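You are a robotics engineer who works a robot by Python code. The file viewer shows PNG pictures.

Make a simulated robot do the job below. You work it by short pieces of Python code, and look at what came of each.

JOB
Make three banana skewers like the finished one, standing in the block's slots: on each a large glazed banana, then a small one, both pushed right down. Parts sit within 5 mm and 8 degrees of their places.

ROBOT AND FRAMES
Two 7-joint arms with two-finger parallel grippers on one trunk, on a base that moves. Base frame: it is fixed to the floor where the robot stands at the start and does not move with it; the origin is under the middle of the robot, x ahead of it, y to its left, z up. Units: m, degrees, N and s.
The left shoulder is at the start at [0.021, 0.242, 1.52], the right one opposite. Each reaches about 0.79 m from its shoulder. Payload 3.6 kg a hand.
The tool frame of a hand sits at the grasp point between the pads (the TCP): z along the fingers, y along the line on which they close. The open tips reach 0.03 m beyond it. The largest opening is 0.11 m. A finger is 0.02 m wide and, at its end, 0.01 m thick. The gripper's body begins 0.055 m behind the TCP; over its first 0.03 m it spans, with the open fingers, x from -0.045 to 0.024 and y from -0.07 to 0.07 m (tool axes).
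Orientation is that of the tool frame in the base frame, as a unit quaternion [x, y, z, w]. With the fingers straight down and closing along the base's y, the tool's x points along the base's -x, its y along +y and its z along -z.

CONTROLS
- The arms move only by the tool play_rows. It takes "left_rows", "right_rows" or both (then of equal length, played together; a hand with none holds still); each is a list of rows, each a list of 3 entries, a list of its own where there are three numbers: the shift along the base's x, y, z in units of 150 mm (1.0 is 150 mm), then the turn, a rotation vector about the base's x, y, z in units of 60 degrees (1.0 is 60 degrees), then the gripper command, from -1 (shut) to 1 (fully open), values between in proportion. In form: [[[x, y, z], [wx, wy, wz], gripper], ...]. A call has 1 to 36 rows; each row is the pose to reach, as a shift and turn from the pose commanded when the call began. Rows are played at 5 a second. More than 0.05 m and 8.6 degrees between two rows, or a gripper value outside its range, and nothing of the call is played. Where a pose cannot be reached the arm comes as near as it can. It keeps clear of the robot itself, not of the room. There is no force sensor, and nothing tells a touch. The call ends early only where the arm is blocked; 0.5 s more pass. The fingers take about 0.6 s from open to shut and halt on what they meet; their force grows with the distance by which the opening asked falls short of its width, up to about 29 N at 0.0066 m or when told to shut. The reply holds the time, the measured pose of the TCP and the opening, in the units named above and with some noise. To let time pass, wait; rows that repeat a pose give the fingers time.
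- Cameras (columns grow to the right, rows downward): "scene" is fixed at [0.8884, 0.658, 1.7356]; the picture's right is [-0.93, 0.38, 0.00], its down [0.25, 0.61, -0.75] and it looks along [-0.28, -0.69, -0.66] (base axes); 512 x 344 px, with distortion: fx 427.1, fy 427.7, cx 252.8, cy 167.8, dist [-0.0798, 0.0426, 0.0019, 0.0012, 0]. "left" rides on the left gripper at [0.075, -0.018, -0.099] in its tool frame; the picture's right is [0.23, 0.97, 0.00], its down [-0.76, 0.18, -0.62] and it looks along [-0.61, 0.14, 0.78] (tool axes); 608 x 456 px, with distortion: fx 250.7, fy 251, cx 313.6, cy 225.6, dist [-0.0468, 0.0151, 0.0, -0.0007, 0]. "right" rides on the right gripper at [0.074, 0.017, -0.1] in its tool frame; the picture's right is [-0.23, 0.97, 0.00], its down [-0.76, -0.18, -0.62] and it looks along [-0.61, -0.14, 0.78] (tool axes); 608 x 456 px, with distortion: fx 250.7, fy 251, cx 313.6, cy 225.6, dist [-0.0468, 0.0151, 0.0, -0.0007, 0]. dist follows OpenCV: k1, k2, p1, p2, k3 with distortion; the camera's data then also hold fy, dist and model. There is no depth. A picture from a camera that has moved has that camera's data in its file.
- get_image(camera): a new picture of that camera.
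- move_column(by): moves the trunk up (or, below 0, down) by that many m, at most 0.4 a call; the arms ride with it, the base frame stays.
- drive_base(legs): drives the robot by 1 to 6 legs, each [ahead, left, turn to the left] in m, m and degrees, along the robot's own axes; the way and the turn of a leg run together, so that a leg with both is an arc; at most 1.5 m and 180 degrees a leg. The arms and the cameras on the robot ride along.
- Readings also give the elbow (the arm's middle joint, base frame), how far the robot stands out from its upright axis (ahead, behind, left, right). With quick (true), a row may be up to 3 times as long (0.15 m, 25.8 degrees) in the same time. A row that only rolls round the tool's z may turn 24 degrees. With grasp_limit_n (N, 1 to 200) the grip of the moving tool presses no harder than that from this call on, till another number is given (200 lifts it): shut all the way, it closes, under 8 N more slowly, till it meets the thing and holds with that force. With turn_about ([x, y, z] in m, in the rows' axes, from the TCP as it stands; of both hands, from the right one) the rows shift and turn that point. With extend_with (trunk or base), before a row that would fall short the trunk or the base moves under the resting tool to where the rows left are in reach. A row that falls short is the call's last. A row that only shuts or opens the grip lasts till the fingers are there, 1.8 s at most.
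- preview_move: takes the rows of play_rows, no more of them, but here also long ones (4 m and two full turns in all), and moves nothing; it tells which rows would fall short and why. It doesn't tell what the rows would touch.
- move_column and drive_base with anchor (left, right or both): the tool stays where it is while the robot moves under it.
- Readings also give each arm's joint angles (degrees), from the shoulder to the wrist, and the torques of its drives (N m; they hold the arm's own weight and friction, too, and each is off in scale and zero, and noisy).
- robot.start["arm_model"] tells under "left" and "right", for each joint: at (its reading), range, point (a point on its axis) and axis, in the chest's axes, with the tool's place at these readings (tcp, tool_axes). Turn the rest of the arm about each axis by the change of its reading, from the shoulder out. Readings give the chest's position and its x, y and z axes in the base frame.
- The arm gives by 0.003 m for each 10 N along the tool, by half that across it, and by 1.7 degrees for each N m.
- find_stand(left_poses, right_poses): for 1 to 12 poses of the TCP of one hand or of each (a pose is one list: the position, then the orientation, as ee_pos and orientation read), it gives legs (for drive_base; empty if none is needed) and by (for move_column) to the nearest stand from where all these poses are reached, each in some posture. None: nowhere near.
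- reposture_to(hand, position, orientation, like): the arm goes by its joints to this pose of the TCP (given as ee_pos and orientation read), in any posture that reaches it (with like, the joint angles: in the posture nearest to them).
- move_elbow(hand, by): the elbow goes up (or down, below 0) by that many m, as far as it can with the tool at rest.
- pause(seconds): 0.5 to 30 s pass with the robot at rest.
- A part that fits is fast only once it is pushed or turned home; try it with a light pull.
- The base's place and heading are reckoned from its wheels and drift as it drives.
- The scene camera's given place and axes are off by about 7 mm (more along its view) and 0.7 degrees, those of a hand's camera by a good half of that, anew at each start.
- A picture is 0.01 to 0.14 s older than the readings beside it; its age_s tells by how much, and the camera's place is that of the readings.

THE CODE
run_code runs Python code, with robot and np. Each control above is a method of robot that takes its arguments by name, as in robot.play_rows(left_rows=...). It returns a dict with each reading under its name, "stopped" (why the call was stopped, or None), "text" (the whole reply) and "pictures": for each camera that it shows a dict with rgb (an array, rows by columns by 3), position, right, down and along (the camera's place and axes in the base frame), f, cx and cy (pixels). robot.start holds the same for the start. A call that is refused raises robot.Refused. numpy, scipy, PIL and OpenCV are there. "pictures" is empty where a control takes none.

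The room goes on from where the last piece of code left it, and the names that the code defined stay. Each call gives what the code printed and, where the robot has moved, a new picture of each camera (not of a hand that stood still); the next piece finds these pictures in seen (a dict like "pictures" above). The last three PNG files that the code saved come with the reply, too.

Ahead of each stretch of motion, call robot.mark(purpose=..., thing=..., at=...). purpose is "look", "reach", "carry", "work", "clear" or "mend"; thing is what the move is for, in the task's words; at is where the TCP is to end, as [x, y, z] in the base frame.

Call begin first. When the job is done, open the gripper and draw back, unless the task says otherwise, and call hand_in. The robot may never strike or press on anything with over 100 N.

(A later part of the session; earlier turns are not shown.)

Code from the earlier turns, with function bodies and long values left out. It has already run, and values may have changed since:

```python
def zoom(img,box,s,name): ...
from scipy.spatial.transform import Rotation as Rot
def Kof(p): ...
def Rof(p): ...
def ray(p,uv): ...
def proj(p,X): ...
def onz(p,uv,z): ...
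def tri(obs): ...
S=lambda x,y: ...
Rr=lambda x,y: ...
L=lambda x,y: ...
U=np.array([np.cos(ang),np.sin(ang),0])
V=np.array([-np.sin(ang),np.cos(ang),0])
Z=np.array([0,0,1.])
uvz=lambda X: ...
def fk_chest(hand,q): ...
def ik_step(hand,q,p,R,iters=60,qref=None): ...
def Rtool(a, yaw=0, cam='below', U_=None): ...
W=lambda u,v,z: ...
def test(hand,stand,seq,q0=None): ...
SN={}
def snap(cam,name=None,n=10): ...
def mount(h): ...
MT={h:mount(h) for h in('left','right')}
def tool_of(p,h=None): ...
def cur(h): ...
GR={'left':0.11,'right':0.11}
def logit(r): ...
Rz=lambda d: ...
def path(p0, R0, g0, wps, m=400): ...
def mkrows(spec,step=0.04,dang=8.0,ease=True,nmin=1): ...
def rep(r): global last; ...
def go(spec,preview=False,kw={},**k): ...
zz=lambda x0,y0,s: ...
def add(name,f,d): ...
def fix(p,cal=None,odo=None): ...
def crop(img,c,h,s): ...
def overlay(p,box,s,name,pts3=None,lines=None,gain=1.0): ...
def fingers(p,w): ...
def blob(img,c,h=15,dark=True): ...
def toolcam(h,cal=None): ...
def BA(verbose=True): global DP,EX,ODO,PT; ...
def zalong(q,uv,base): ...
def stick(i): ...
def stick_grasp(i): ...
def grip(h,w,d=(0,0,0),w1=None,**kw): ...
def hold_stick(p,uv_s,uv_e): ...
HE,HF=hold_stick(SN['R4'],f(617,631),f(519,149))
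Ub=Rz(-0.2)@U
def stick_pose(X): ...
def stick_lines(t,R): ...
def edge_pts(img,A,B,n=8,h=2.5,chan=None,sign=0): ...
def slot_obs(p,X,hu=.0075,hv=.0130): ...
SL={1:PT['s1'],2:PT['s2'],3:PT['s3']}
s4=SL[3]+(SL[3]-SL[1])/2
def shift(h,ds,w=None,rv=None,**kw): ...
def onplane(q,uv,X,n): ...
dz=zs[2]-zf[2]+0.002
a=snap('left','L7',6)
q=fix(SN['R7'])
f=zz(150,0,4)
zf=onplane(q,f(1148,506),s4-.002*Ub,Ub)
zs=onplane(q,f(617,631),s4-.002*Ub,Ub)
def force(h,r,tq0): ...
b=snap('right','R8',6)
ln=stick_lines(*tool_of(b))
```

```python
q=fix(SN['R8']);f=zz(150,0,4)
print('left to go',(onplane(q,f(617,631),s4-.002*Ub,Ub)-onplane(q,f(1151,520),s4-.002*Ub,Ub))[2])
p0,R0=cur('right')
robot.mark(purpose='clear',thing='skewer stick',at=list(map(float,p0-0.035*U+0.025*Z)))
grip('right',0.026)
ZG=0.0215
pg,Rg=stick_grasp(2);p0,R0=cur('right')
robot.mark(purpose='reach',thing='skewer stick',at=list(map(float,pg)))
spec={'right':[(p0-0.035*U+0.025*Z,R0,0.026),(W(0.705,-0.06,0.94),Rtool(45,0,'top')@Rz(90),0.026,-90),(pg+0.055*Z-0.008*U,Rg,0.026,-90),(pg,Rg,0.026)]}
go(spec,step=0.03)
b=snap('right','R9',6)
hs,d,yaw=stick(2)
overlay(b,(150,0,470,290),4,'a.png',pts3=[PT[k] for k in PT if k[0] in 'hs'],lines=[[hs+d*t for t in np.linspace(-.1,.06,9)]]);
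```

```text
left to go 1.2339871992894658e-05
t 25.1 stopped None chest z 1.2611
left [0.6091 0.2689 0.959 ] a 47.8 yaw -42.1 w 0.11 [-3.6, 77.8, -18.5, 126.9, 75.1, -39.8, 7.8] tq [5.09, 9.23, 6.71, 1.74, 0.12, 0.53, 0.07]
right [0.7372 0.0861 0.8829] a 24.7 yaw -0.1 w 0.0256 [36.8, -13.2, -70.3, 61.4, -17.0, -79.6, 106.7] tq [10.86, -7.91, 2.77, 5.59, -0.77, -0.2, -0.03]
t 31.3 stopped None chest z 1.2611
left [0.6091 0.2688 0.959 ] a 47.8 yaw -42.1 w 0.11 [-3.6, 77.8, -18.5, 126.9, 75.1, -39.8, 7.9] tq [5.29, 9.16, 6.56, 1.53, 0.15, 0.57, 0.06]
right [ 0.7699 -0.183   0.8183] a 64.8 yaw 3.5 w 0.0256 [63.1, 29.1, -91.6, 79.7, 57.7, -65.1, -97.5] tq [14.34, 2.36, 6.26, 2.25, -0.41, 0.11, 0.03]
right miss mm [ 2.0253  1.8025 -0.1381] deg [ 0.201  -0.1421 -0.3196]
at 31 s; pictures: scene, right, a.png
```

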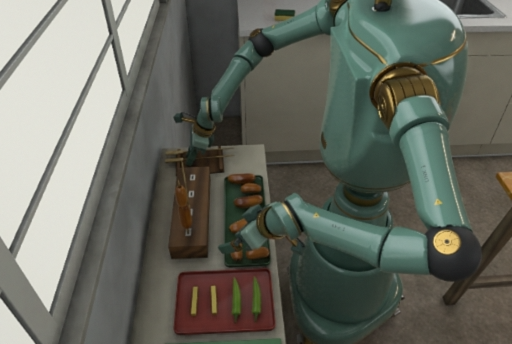

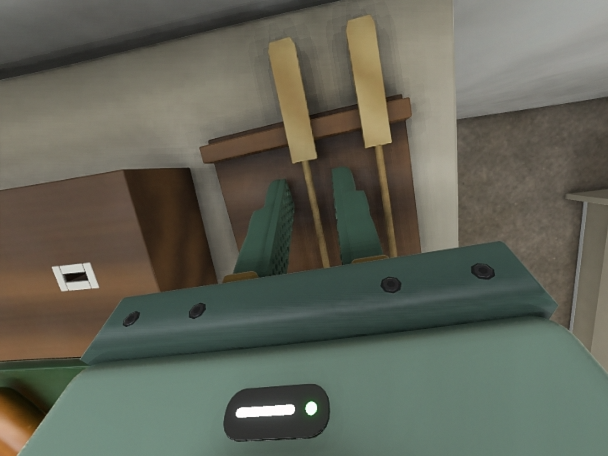

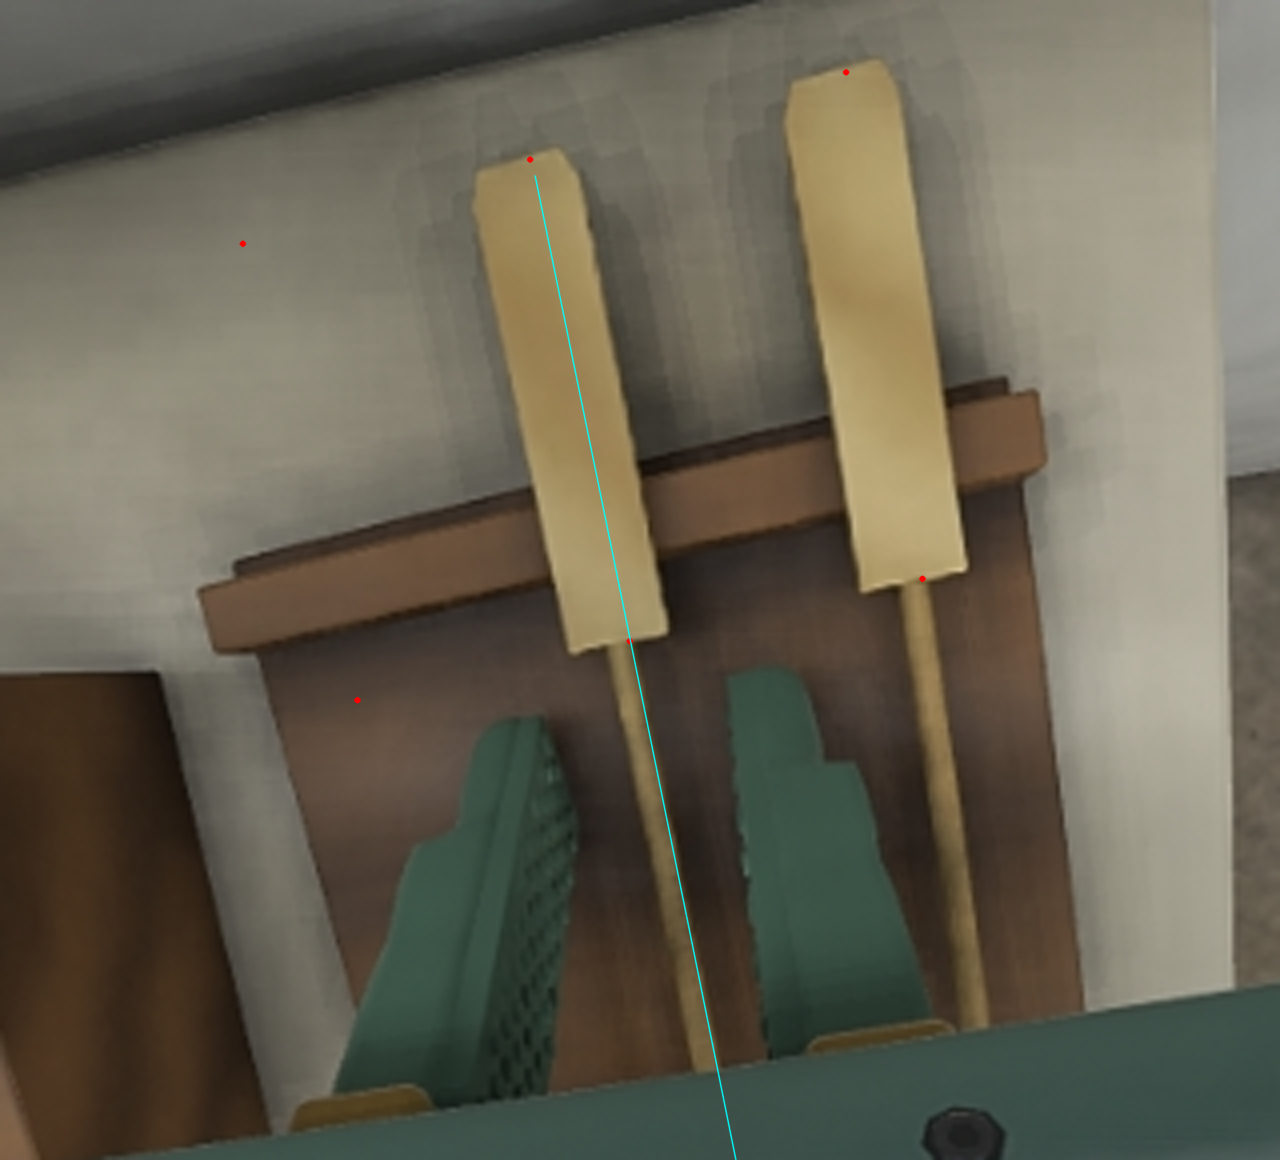

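```python
def Rblend(A,B,w): return Rot.from_rotvec(w*Rot.from_matrix(B@A.T).as_rotvec()).as_matrix()@A
CMD={'right':[W(0.7693,-0.1842,0.8181),Rblend(Rg,cur('right')[1],0.5),5],'left':[W(0.6094,0.2692,0.9594),cur('left')[1],2]}
def after(h,row,free):
    c=CMD[h];c[0]=c[0]+np.array(row[0])*.15;c[1]=Rot.from_rotvec(np.radians(np.array(row[1])*60)).as_matrix()@c[1];GR[h]=(row[2]+1)*.055
    p,R=cur(h);e=p-c[0];print(h,'reading-cmd mm',np.round(1000*uvz(e),1),'deg',np.round(np.degrees(uvz(Rot.from_matrix(R@c[1].T).as_rotvec())),2))
    if free and np.linalg.norm(e)<0.004:
        c[2]=min(c[2]+1,6);c[0]=c[0]+e/c[2];c[1]=Rblend(c[1],R,1/c[2])
def play(rows,free=True,**kw):
    r=robot.play_rows(**rows,**kw)
    if r['stopped']: print('!!!!',r['text'])
    rep(r,[k[:-5] for k in rows])
    for k in rows: after(k[:-5],rows[k][-1],free)
    assert not r['stopped']
    return r
def rep(r,hands=('left','right')):
    global last;last=r
    print('t',r['time_s'],'stopped',r['stopped'],'chest z',r['chest position'][2])
    for h in hands:
        p,R=cur(h);z=uvz(R[:,2])
        print(h,uvz(p),'a %.1f yaw %.1f'%(np.degrees(np.arctan2(-z[2],np.hypot(z[0],z[1]))),np.degrees(np.arctan2(z[1],z[0]))),'w',r[h+'_grip_width'],r[h+'_joint angles'],'tq',r[h+'_joint torques'])
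import inspect
def mkrows(spec,step=0.04,dang=8.0,ease=True,nmin=1):
    st_={h:CMD[h][:2] for h in spec};pa={h:path(*st_[h],GR[h],spec[h]) for h in spec}
    c=np.max([np.maximum(np.linalg.norm(np.diff(pa[h][0],axis=0),axis=1)/step,np.degrees((pa[h][1][1:]*pa[h][1][:-1].inv()).magnitude())/dang) for h in spec],0)
    c=np.r_[0,np.cumsum(c+1e-9)];T=c[-1]
    n=max(int(np.ceil(T+(1.5 if ease else 0))),nmin)
    w=np.ones(n)
    if ease and n>=4: w[0]=0.6;w[-1]=0.3;w[-2]=0.65
    s=np.interp(np.cumsum(w)/w.sum()*T,c,np.linspace(0,1,len(c)))
    out={};poses={}
    for h in spec:
        p0,R0=st_[h];Y=pa[h][3](s);rows=[];prev=np.zeros(3);poses[h]=[]
        for y in Y:
            R=Rot.from_rotvec(y[3:6]).as_matrix()@R0@Rz(y[6]);rv=Rot.from_matrix(R@R0.T).as_rotvec()
            a=np.linalg.norm(rv)
            if a>2.5 and rv@prev<0: rv=rv*(a-2*np.pi)/a
            prev=rv;poses[h].append((y[:3],R))
            rows.append([list(map(float,(y[:3]-p0)/0.15)),list(map(float,np.degrees(rv)/60)),float(np.clip(y[7]/0.055-1,-1,1))])
        out[h+'_rows']=rows
    return out,poses
def go(spec,preview=False,free=True,kw={},**k):
    rows,poses=mkrows(spec,**k)
    if preview:
        print(len(list(rows.values())[0]),'rows',robot.preview_move(**rows)['text']);return poses
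    return play(rows,free,**kw)
def shift(h,ds,w=None,rv=None,free=False,**kw):
    w=GR[h] if w is None else w;ws=np.broadcast_to(w,len(ds));rv=np.zeros((len(ds),3)) if rv is None else rv
    return play({h+'_rows':[[list(map(float,np.array(d)/0.15)),list(map(float,np.array(a)/60)),float(x/0.055-1)] for d,x,a in zip(ds,ws,rv)]},free,**kw)
def grip(h,w,**kw): return shift(h,[np.zeros(3)],w,**kw)
def mark(pu,th,at): robot.mark(purpose=pu,thing=th,at=[float(a) for a in at])
grip('right',0)
b=snap('right','R10',6)
overlay(b,(150,0,470,290),4,'a.png',lines=stick_lines(*tool_of(b)));
```

```text
t 31.9 stopped None chest z 1.2611
right [ 0.7703 -0.1847  0.8191] a 64.8 yaw 3.9 w 0.0028 [63.2, 29.2, -91.7, 79.8, 57.8, -64.9, -98.1] tq [14.73, 2.32, 6.25, 1.98, -0.34, 0.07, -0.02]
right reading-cmd mm [ 1.  -0.5  1. ] deg [ 0.08 -0.09  0.33]
at 32 s; pictures: scene, right, a.png
```

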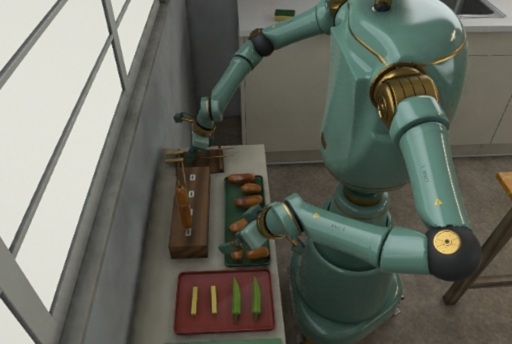

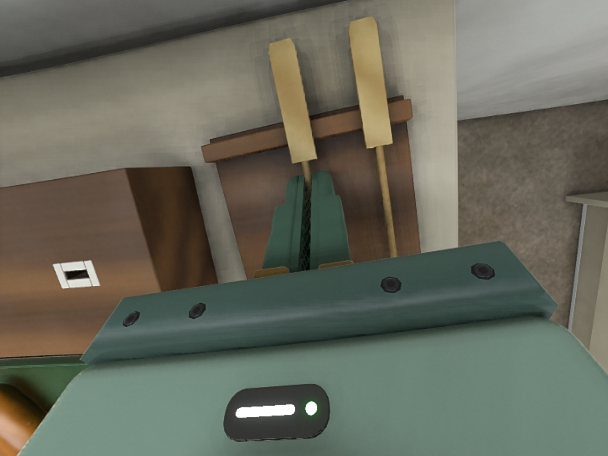

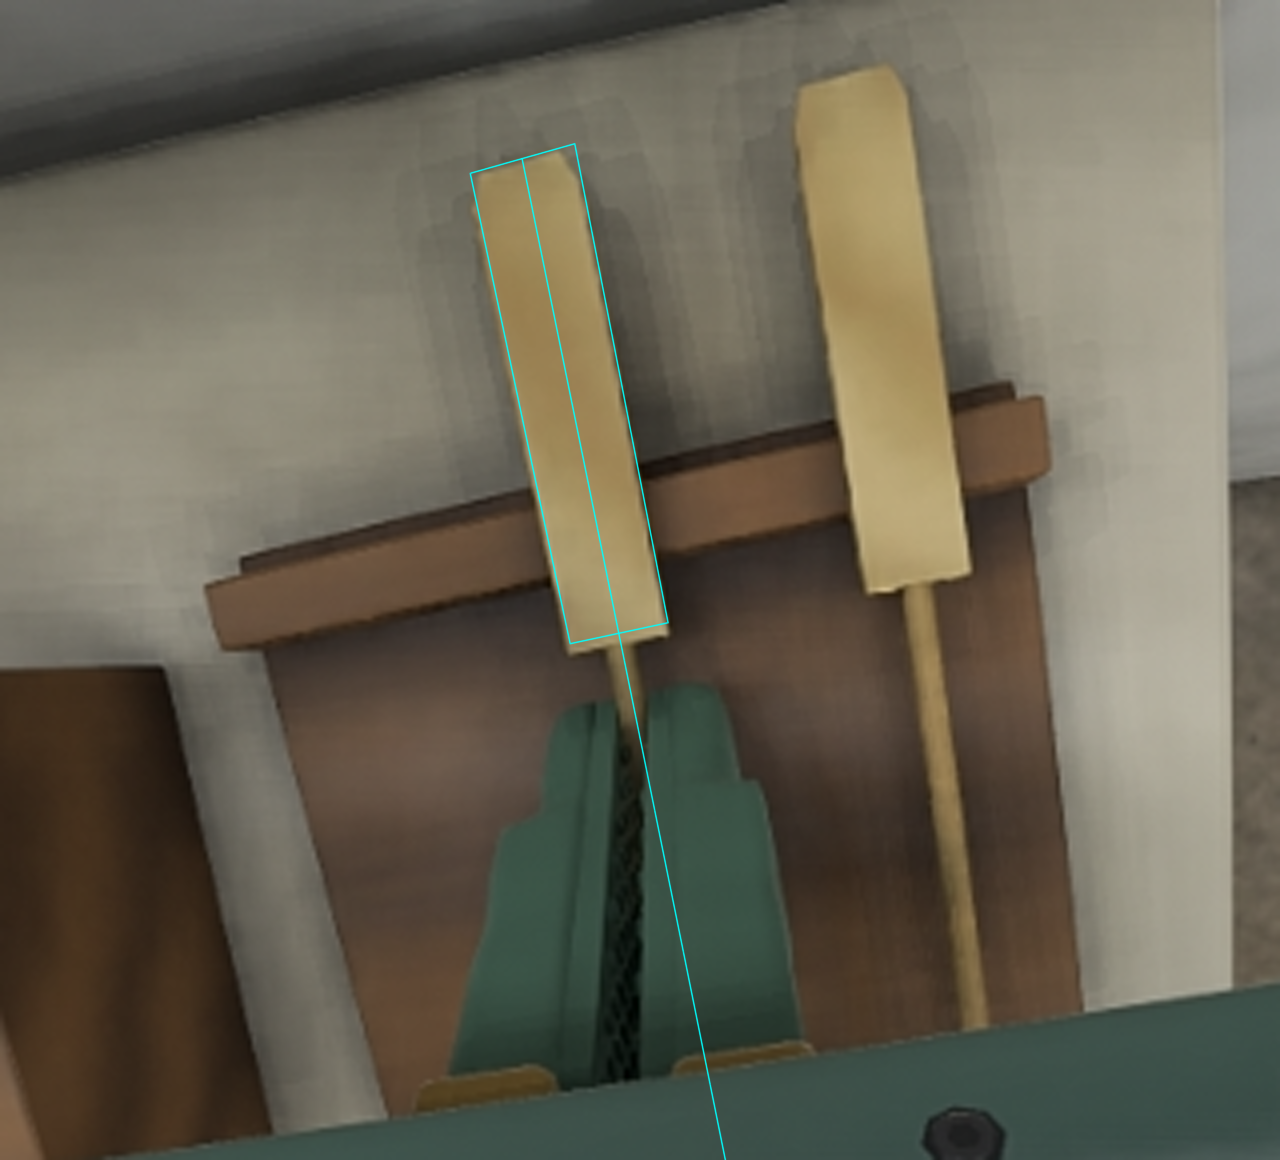

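```python
HE0=HE.copy();HE=HE0-0.0014*HF[:,0]
def carry_stick(k,vmid,preview=False):
    pf,Rf=stick_pose(SL[k]+0.010*Z-0.0003*U);p0,R0=CMD['right'][:2]
    spec={'right':[(p0+0.055*Z-0.008*U,R0,0),(W(0.725,vmid,0.945),Rtool(45,0,'top')@Rz(90),0,90),(pf+0.02*Z-0.003*U-0.008*V,Rf@Rz(-8),0,82),(pf,Rf,0,8)]}
    if preview:
        for p,R in go(spec,preview=True)['right'][::2]: print(uvz(p),uvz(p+R@HE),uvz(p+R@(HE-0.236*HF[:,0])))
    else:
        mark('carry','skewer stick',pf-0.05*Z);go(spec)
def show_stick(n):
    b=snap('right','R'+n,6);a=snap('left','L'+n,6);ln=stick_lines(*CMD['right'][:2])
    q=dict(b);q['position']=CMD['right'][0]+CMD['right'][1]@MT['right'][0];q['right'],q['down'],q['along']=(CMD['right'][1]@MT['right'][1]).T
    overlay(q,(150,0,500,290),4,'a.png',pts3=list(SL.values()),lines=ln)
    overlay(a,(180,110,360,280),6,'b.png',pts3=list(SL.values()),lines=ln)
carry_stick(2,-0.125,True)
carry_stick(2,-0.125)
TQ=last['right_joint torques']
show_stick('11')
```

```text
27 rows every row is in reach
[ 0.7661 -0.1845  0.8414] [ 0.8555 -0.1795  0.8226] [ 0.6199 -0.1934  0.8226]
[ 0.7531 -0.1779  0.9015] [ 0.8429 -0.1831  0.8849] [ 0.6075 -0.1674  0.879 ]
[ 0.7462 -0.1695  0.9182] [ 0.8333 -0.1941  0.9042] [ 0.6089 -0.122   0.8921]
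[ 0.741  -0.1613  0.9278] [ 0.821  -0.2034  0.9137] [ 0.6199 -0.0803  0.9038]
[ 0.7363 -0.1526  0.9345] [ 0.8062 -0.2091  0.9171] [ 0.6375 -0.0441  0.9188]
[ 0.7319 -0.1432  0.9395] [ 0.7897 -0.21    0.9156] [ 0.659  -0.0148  0.9382]
[ 0.7275 -0.1322  0.9433] [ 0.7728 -0.2045  0.9102] [0.6814 0.0068 0.9619]
[ 0.7232 -0.1174  0.9463] [ 0.7571 -0.19    0.9022] [0.7016 0.0223 0.9891]
[ 0.7218 -0.0955  0.949 ] [ 0.7474 -0.1633  0.8932] [0.7192 0.0353 1.0176]
[ 0.7231 -0.0688  0.9512] [ 0.7441 -0.1273  0.8841] [0.7325 0.0442 1.0458]
[ 0.7263 -0.0405  0.9529] [ 0.7458 -0.0856  0.8757] [0.7415 0.047  1.0709]
[ 0.7309 -0.0136  0.954 ] [ 0.7503 -0.042   0.8692] [0.7478 0.0416 1.0899]
[0.7358 0.008  0.9542] [ 0.7548 -0.0012  0.8652] [0.7541 0.0265 1.0996]
[0.7386 0.0154 0.9344] [0.7574 0.0156 0.8449] [0.7574 0.0156 1.0809]
t 37.9 stopped None chest z 1.2605
right [0.7386 0.0148 0.9348] a 25.3 yaw -0.2 w 0.0028 [32.0, -0.9, -61.7, 87.8, -10.2, -85.9, 93.3] tq [9.78, -4.57, 3.28, 5.91, -0.67, -0.06, -0.04]
right reading-cmd mm [-0.1 -0.5  0.4] deg [ 0.02  0.22 -0.11]
at 38 s; pictures: scene, right, a.png, b.png
```

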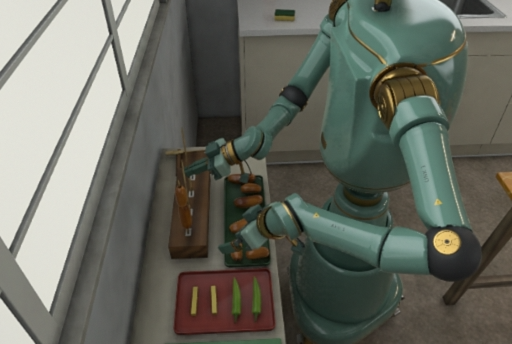

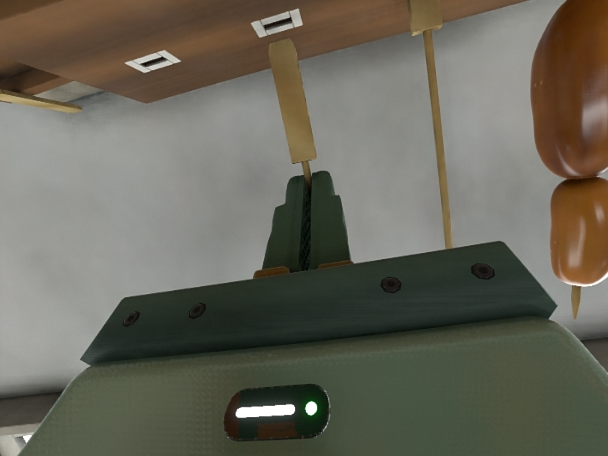

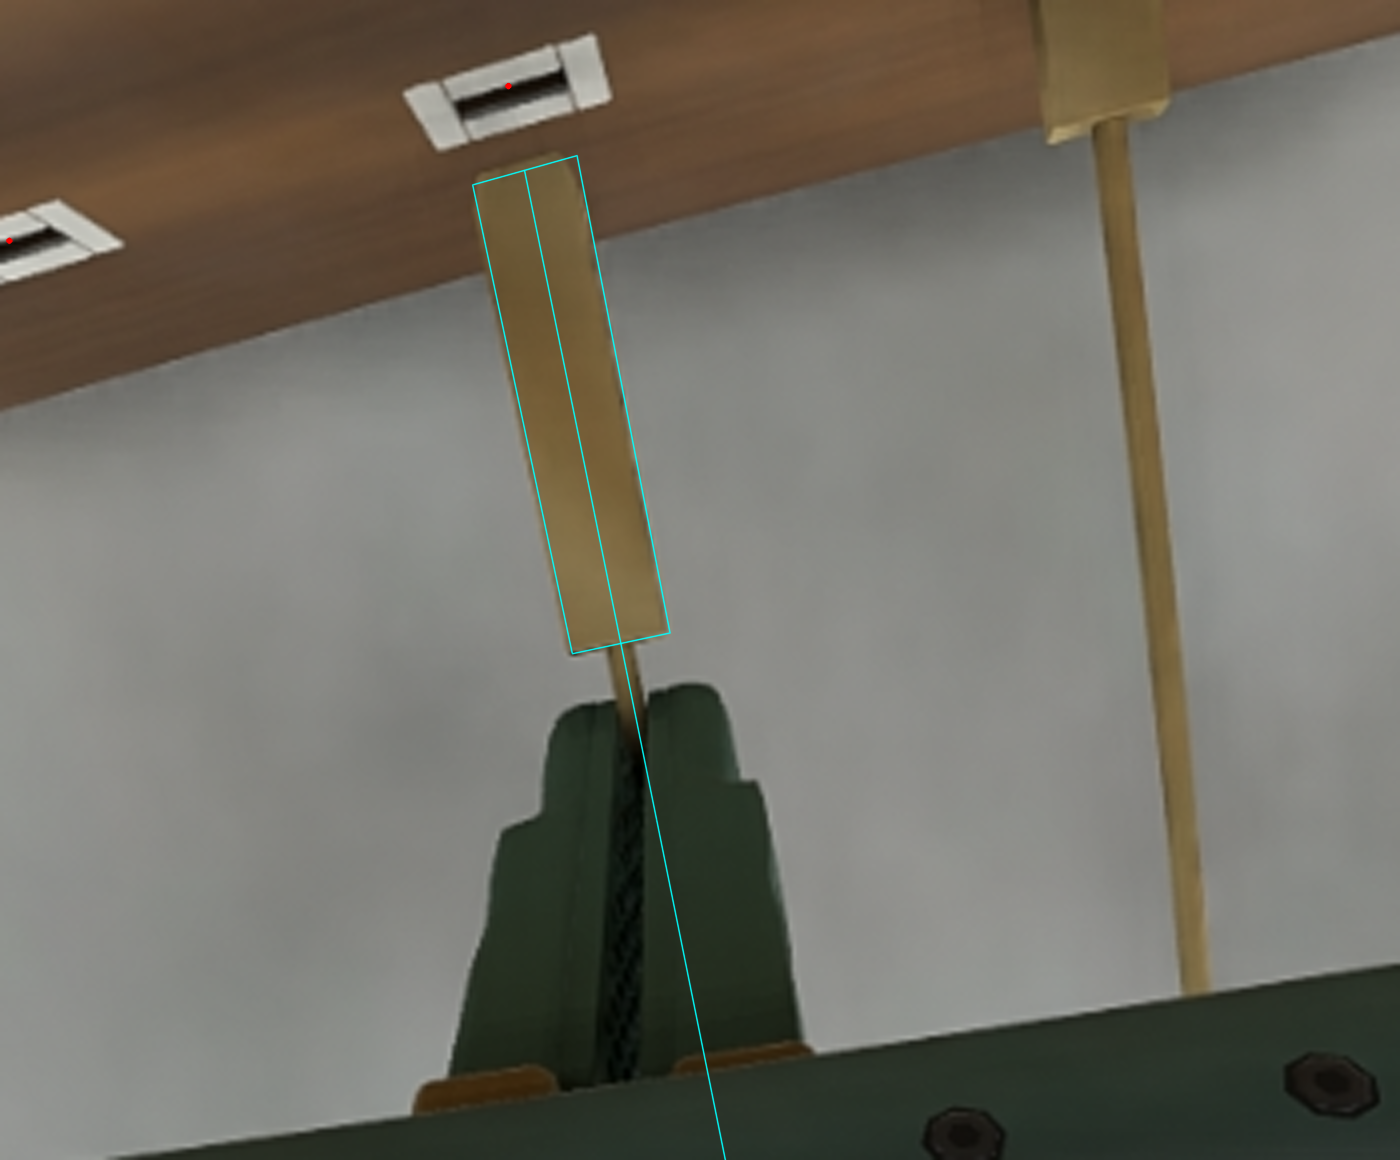

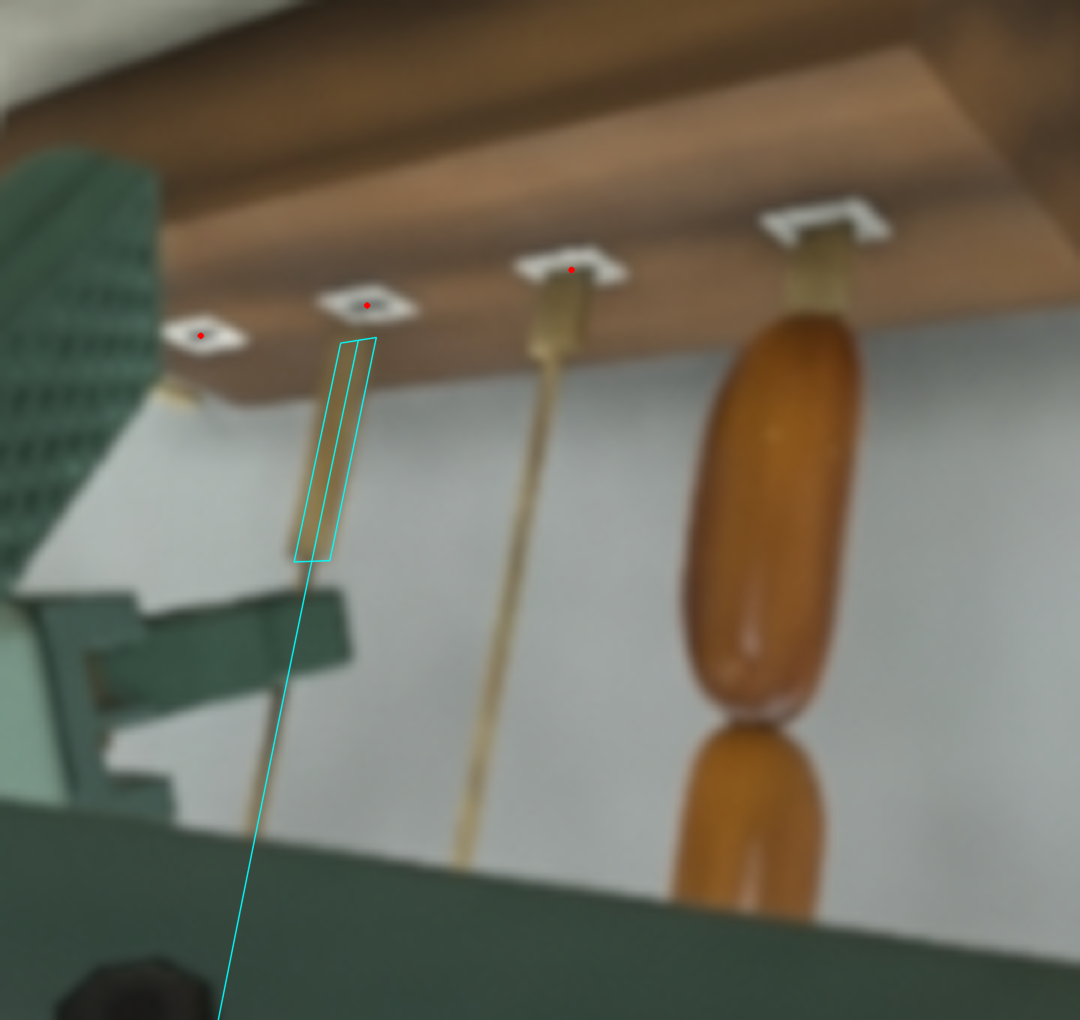

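```python
def insert_stick(zend,c):
    dz=CMD['right'][0][2]-zend;mark('work','skewer stick',CMD['right'][0]-dz*Z)
    shift('right',[c-dz*s*Z for s in(.1,.22,.38,.56,.73,.86,.95,1)])
    print('force',force('right',last,TQ))
insert_stick(0.8803,0.0005*U+0.0003*V)
show_stick('12')
```

```text
t 39.9 stopped None chest z 1.2599
right [0.7412 0.0145 0.8808] a 25.2 yaw -0.0 w 0.0028 [32.0, -0.7, -65.5, 78.2, -15.7, -78.8, 100.1] tq [8.26, -3.65, 2.63, 4.68, -0.38, -0.31, -0.06]
right reading-cmd mm [ 2.1 -1.   0.5] deg [0.16 0.09 0.02]
force [1.91   1.7756 1.6868]
at 40 s; pictures: scene, right, a.png, b.png
```

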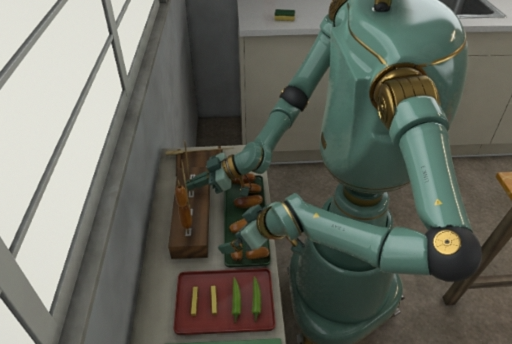

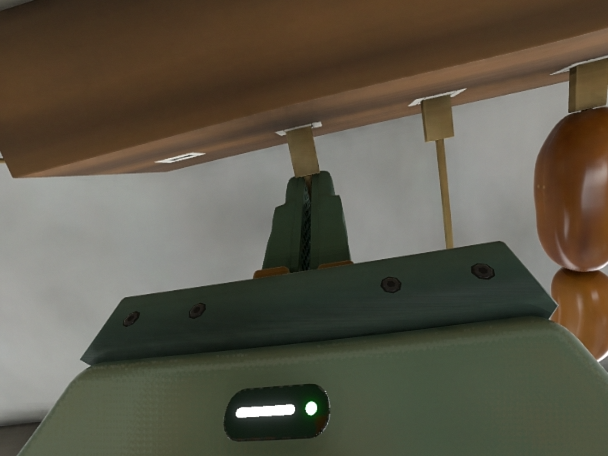

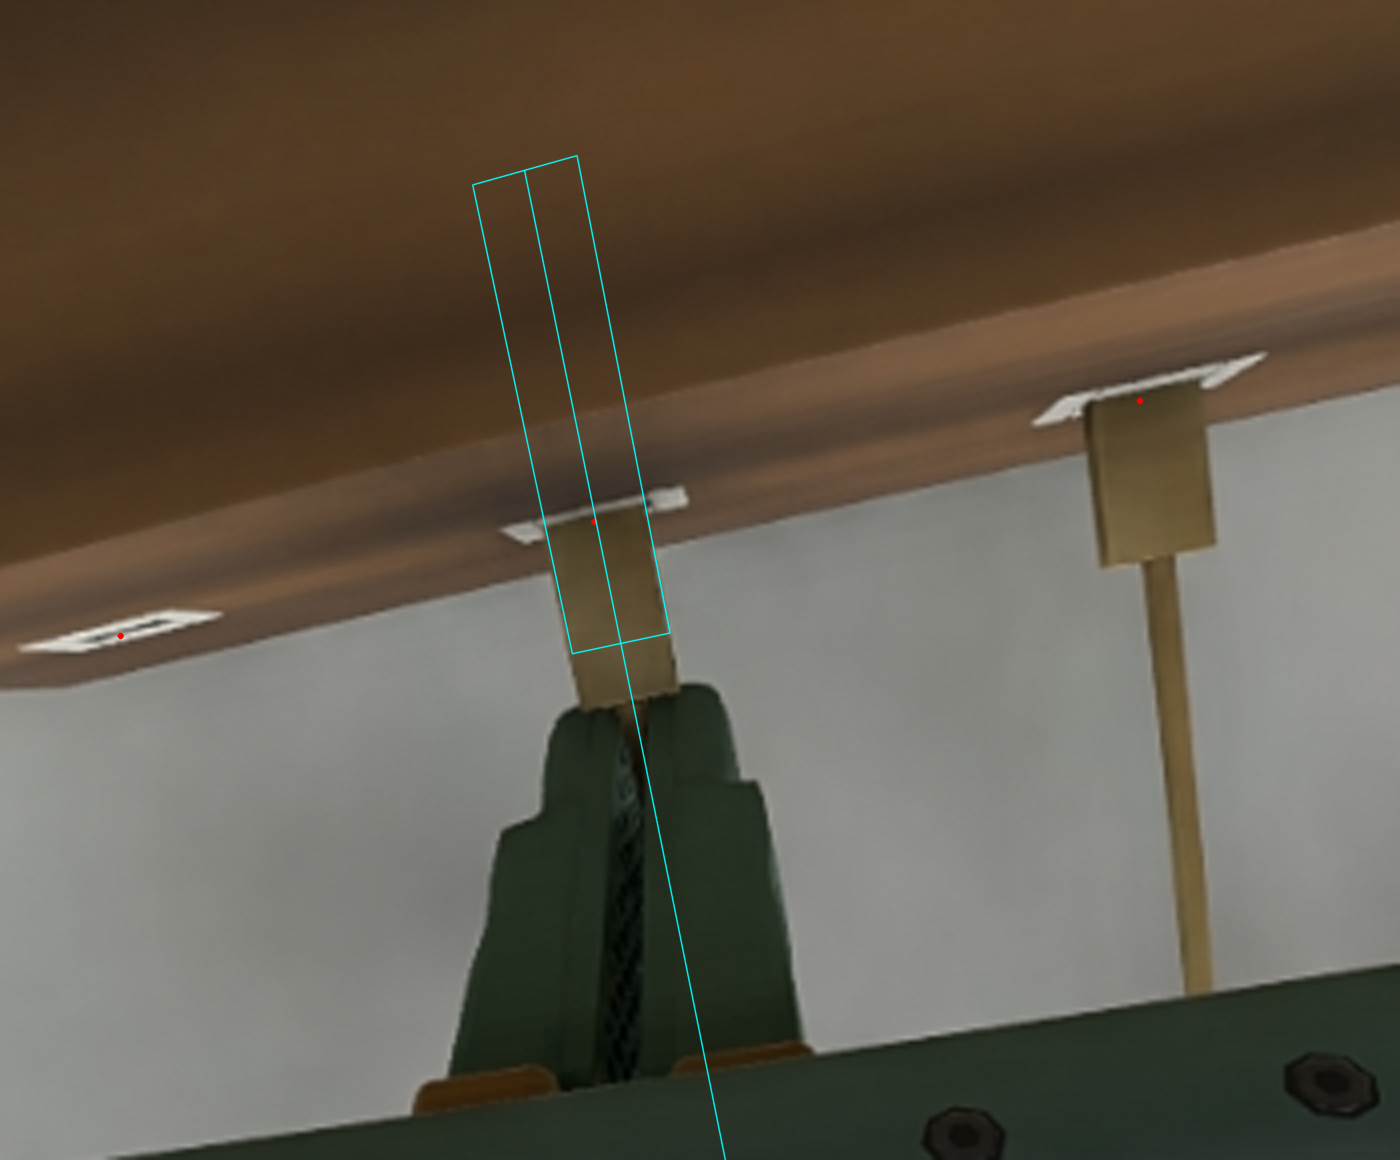

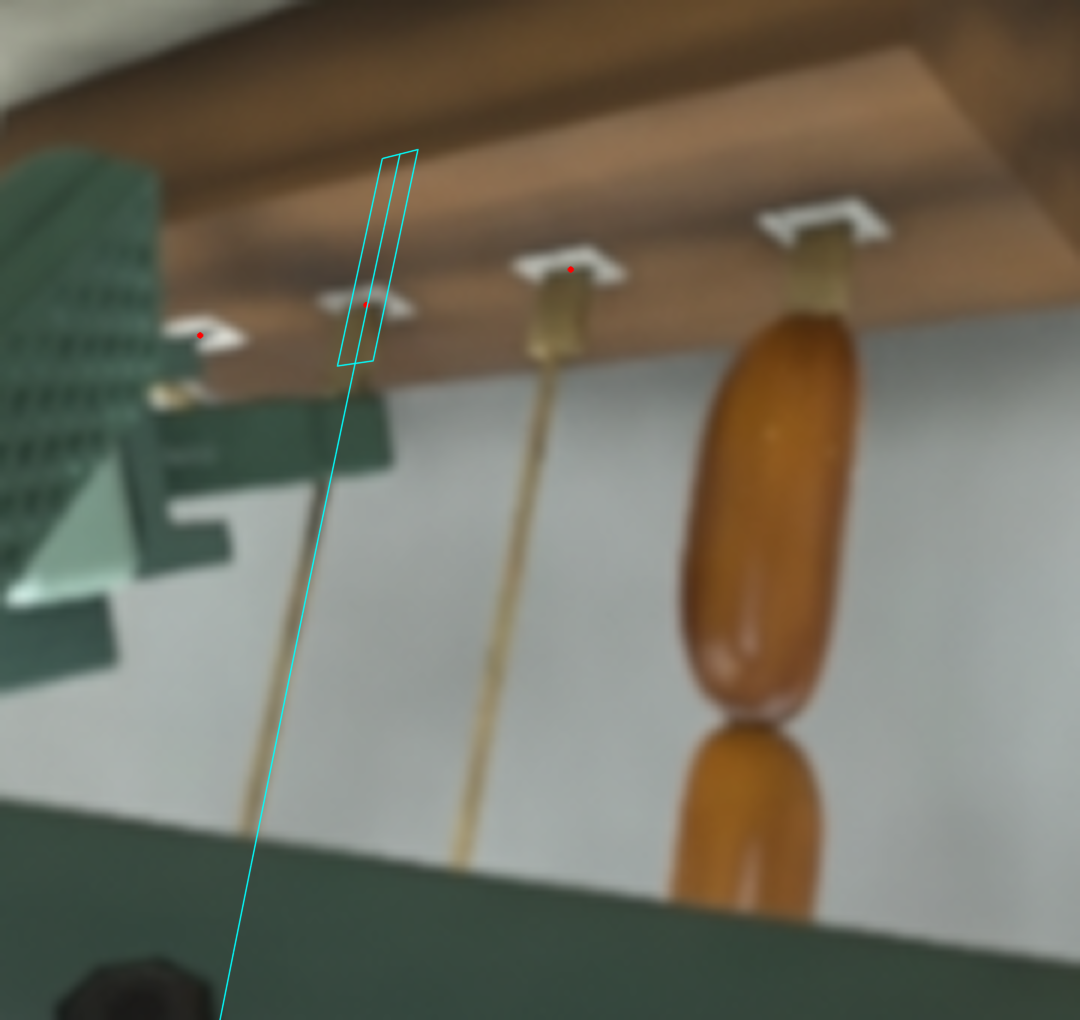

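```python
q=fix(SN['R12']);f=zz(150,0,4)
for uv in [f(630,699),f(1162,556),np.array([590.5,109.5])]: print(uvz(onplane(q,uv,s4-.002*Ub,Ub)))
zoom(SN['R12']['rgb'],(250,40,608,200),4,'a.png')
```

```text
[0.7558 0.0152 0.8595]
[0.756  0.086  0.8551]
[0.7563 0.1566 0.8559]
at 40 s; pictures: a.png
```

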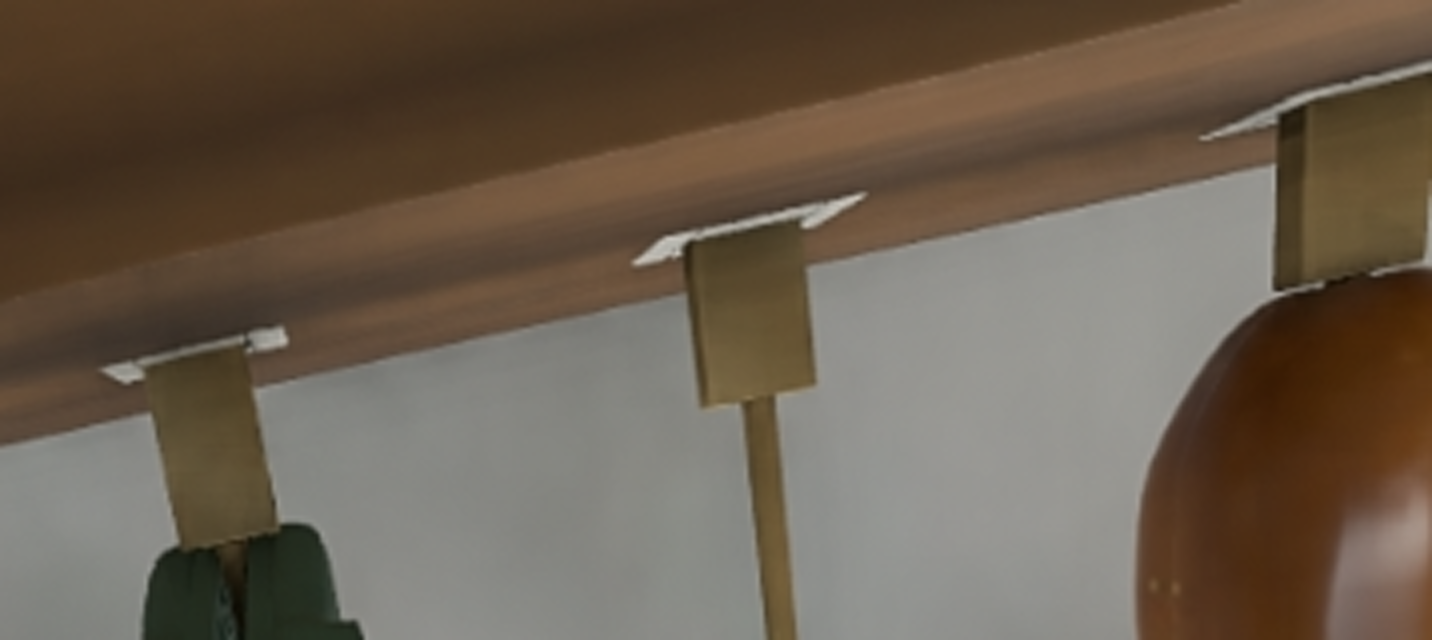

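```python
mark('work','skewer stick',CMD['right'][0]-0.0075*Z)
shift('right',[-0.0025*Z,-0.005*Z,-0.0075*Z]);print('force',force('right',last,TQ))
show_stick('13')
```

```text
t 40.7 stopped None chest z 1.2591
right [0.7398 0.0148 0.8777] a 25.1 yaw -0.2 w 0.0028 [32.0, -1.2, -65.8, 76.6, -16.8, -78.1, 100.9] tq [4.85, -3.37, 1.67, 2.17, 0.85, 0.41, 0.07]
right reading-cmd mm [ 0.6 -0.8  4.9] deg [-0.06 -0.06 -0.09]
force [-0.5639 -1.0281  9.7254]
at 41 s; pictures: scene, right, a.png, b.png
```

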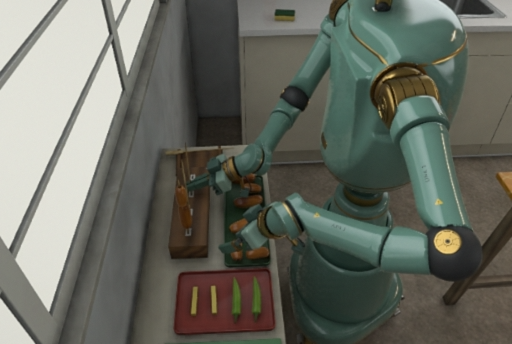

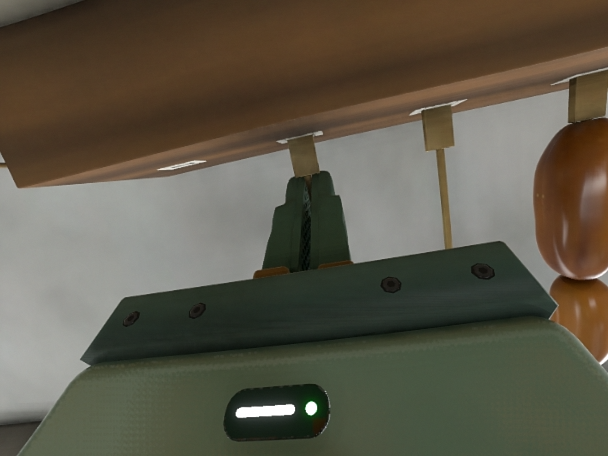

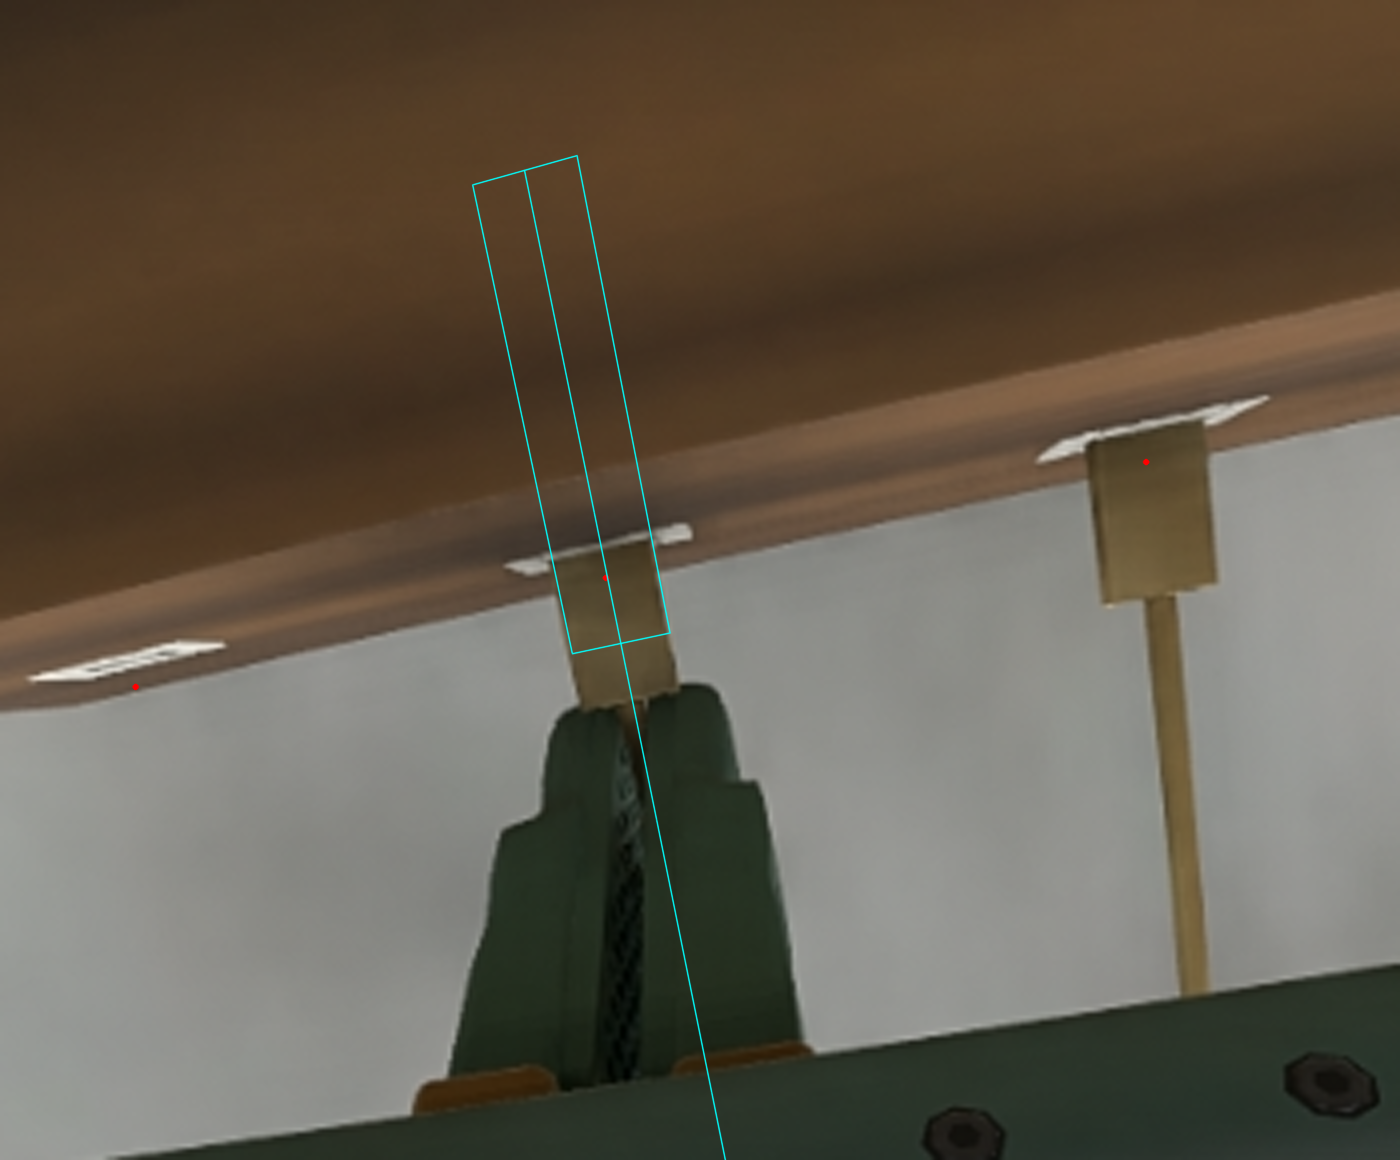

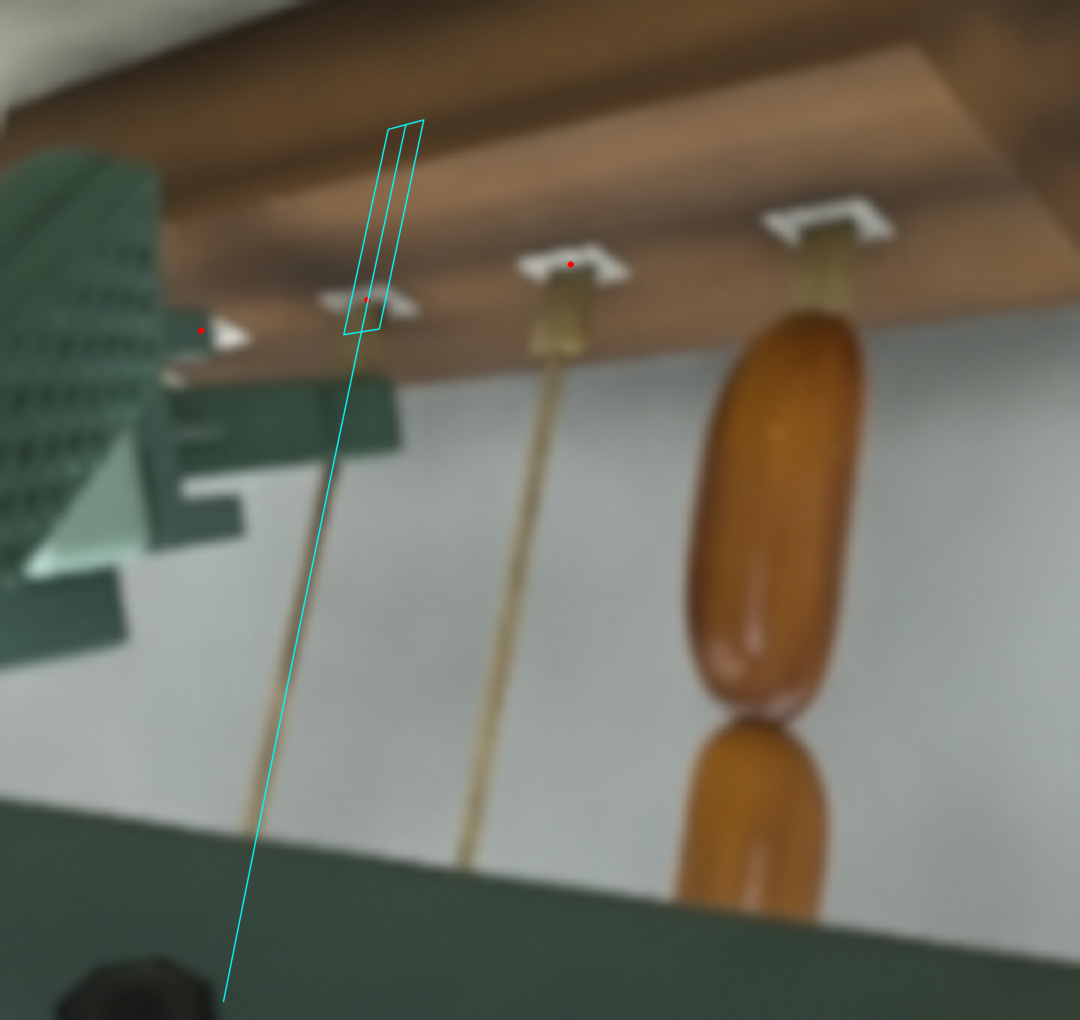

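```python
q=fix(SN['R13']);f=zz(150,0,4)
for uv in [f(630,699),f(1164,592)]: print(uvz(onplane(q,uv,s4-.002*Ub,Ub)))
mark('clear','skewer stick',CMD['right'][0]-0.035*U+0.03*Z)
shift('right',[0.004*Z,0.006*Z],0.026,free=True)
DG=0.0225
pg,Rg=stick_grasp(1);p0,R0=CMD['right'][:2]
mark('reach','skewer stick',pg)
spec={'right':[(p0-0.035*U+0.025*Z,R0,0.026),(W(0.705,-0.115,0.935),Rtool(45,0,'top')@Rz(90),0.026,-90),(pg+0.055*Z-0.008*U,Rg,0.026,-90),(pg,Rg,0.026)]}
go(spec,step=0.03)
b=snap('right','R14',6)
overlay(b,(150,0,470,290),4,'a.png',lines=stick_lines(*tool_of(b)));
```

```text
[0.7558 0.0151 0.8564]
[0.756  0.0864 0.8563]
t 41.7 stopped None chest z 1.2605
right [0.7387 0.0145 0.8787] a 25.0 yaw -0.3 w 0.0259 [31.7, -1.0, -65.5, 77.6, -16.6, -78.6, 100.4] tq [10.29, -4.47, 3.06, 5.86, -0.74, -0.1, -0.02]
right reading-cmd mm [-0.4 -1.1 -0.1] deg [-0.14 -0.13 -0.13]
t 48.0 stopped None chest z 1.2608
right [ 0.7692 -0.224   0.8185] a 64.7 yaw 3.4 w 0.0259 [63.2, 34.4, -91.9, 81.3, 58.0, -61.6, -101.7] tq [13.84, 3.18, 6.31, 2.04, -0.4, 0.05, 0.03]
right reading-cmd mm [-0.6  0.8  0. ] deg [-0.05 -0.28  0.18]
at 48 s; pictures: scene, right, a.png
```

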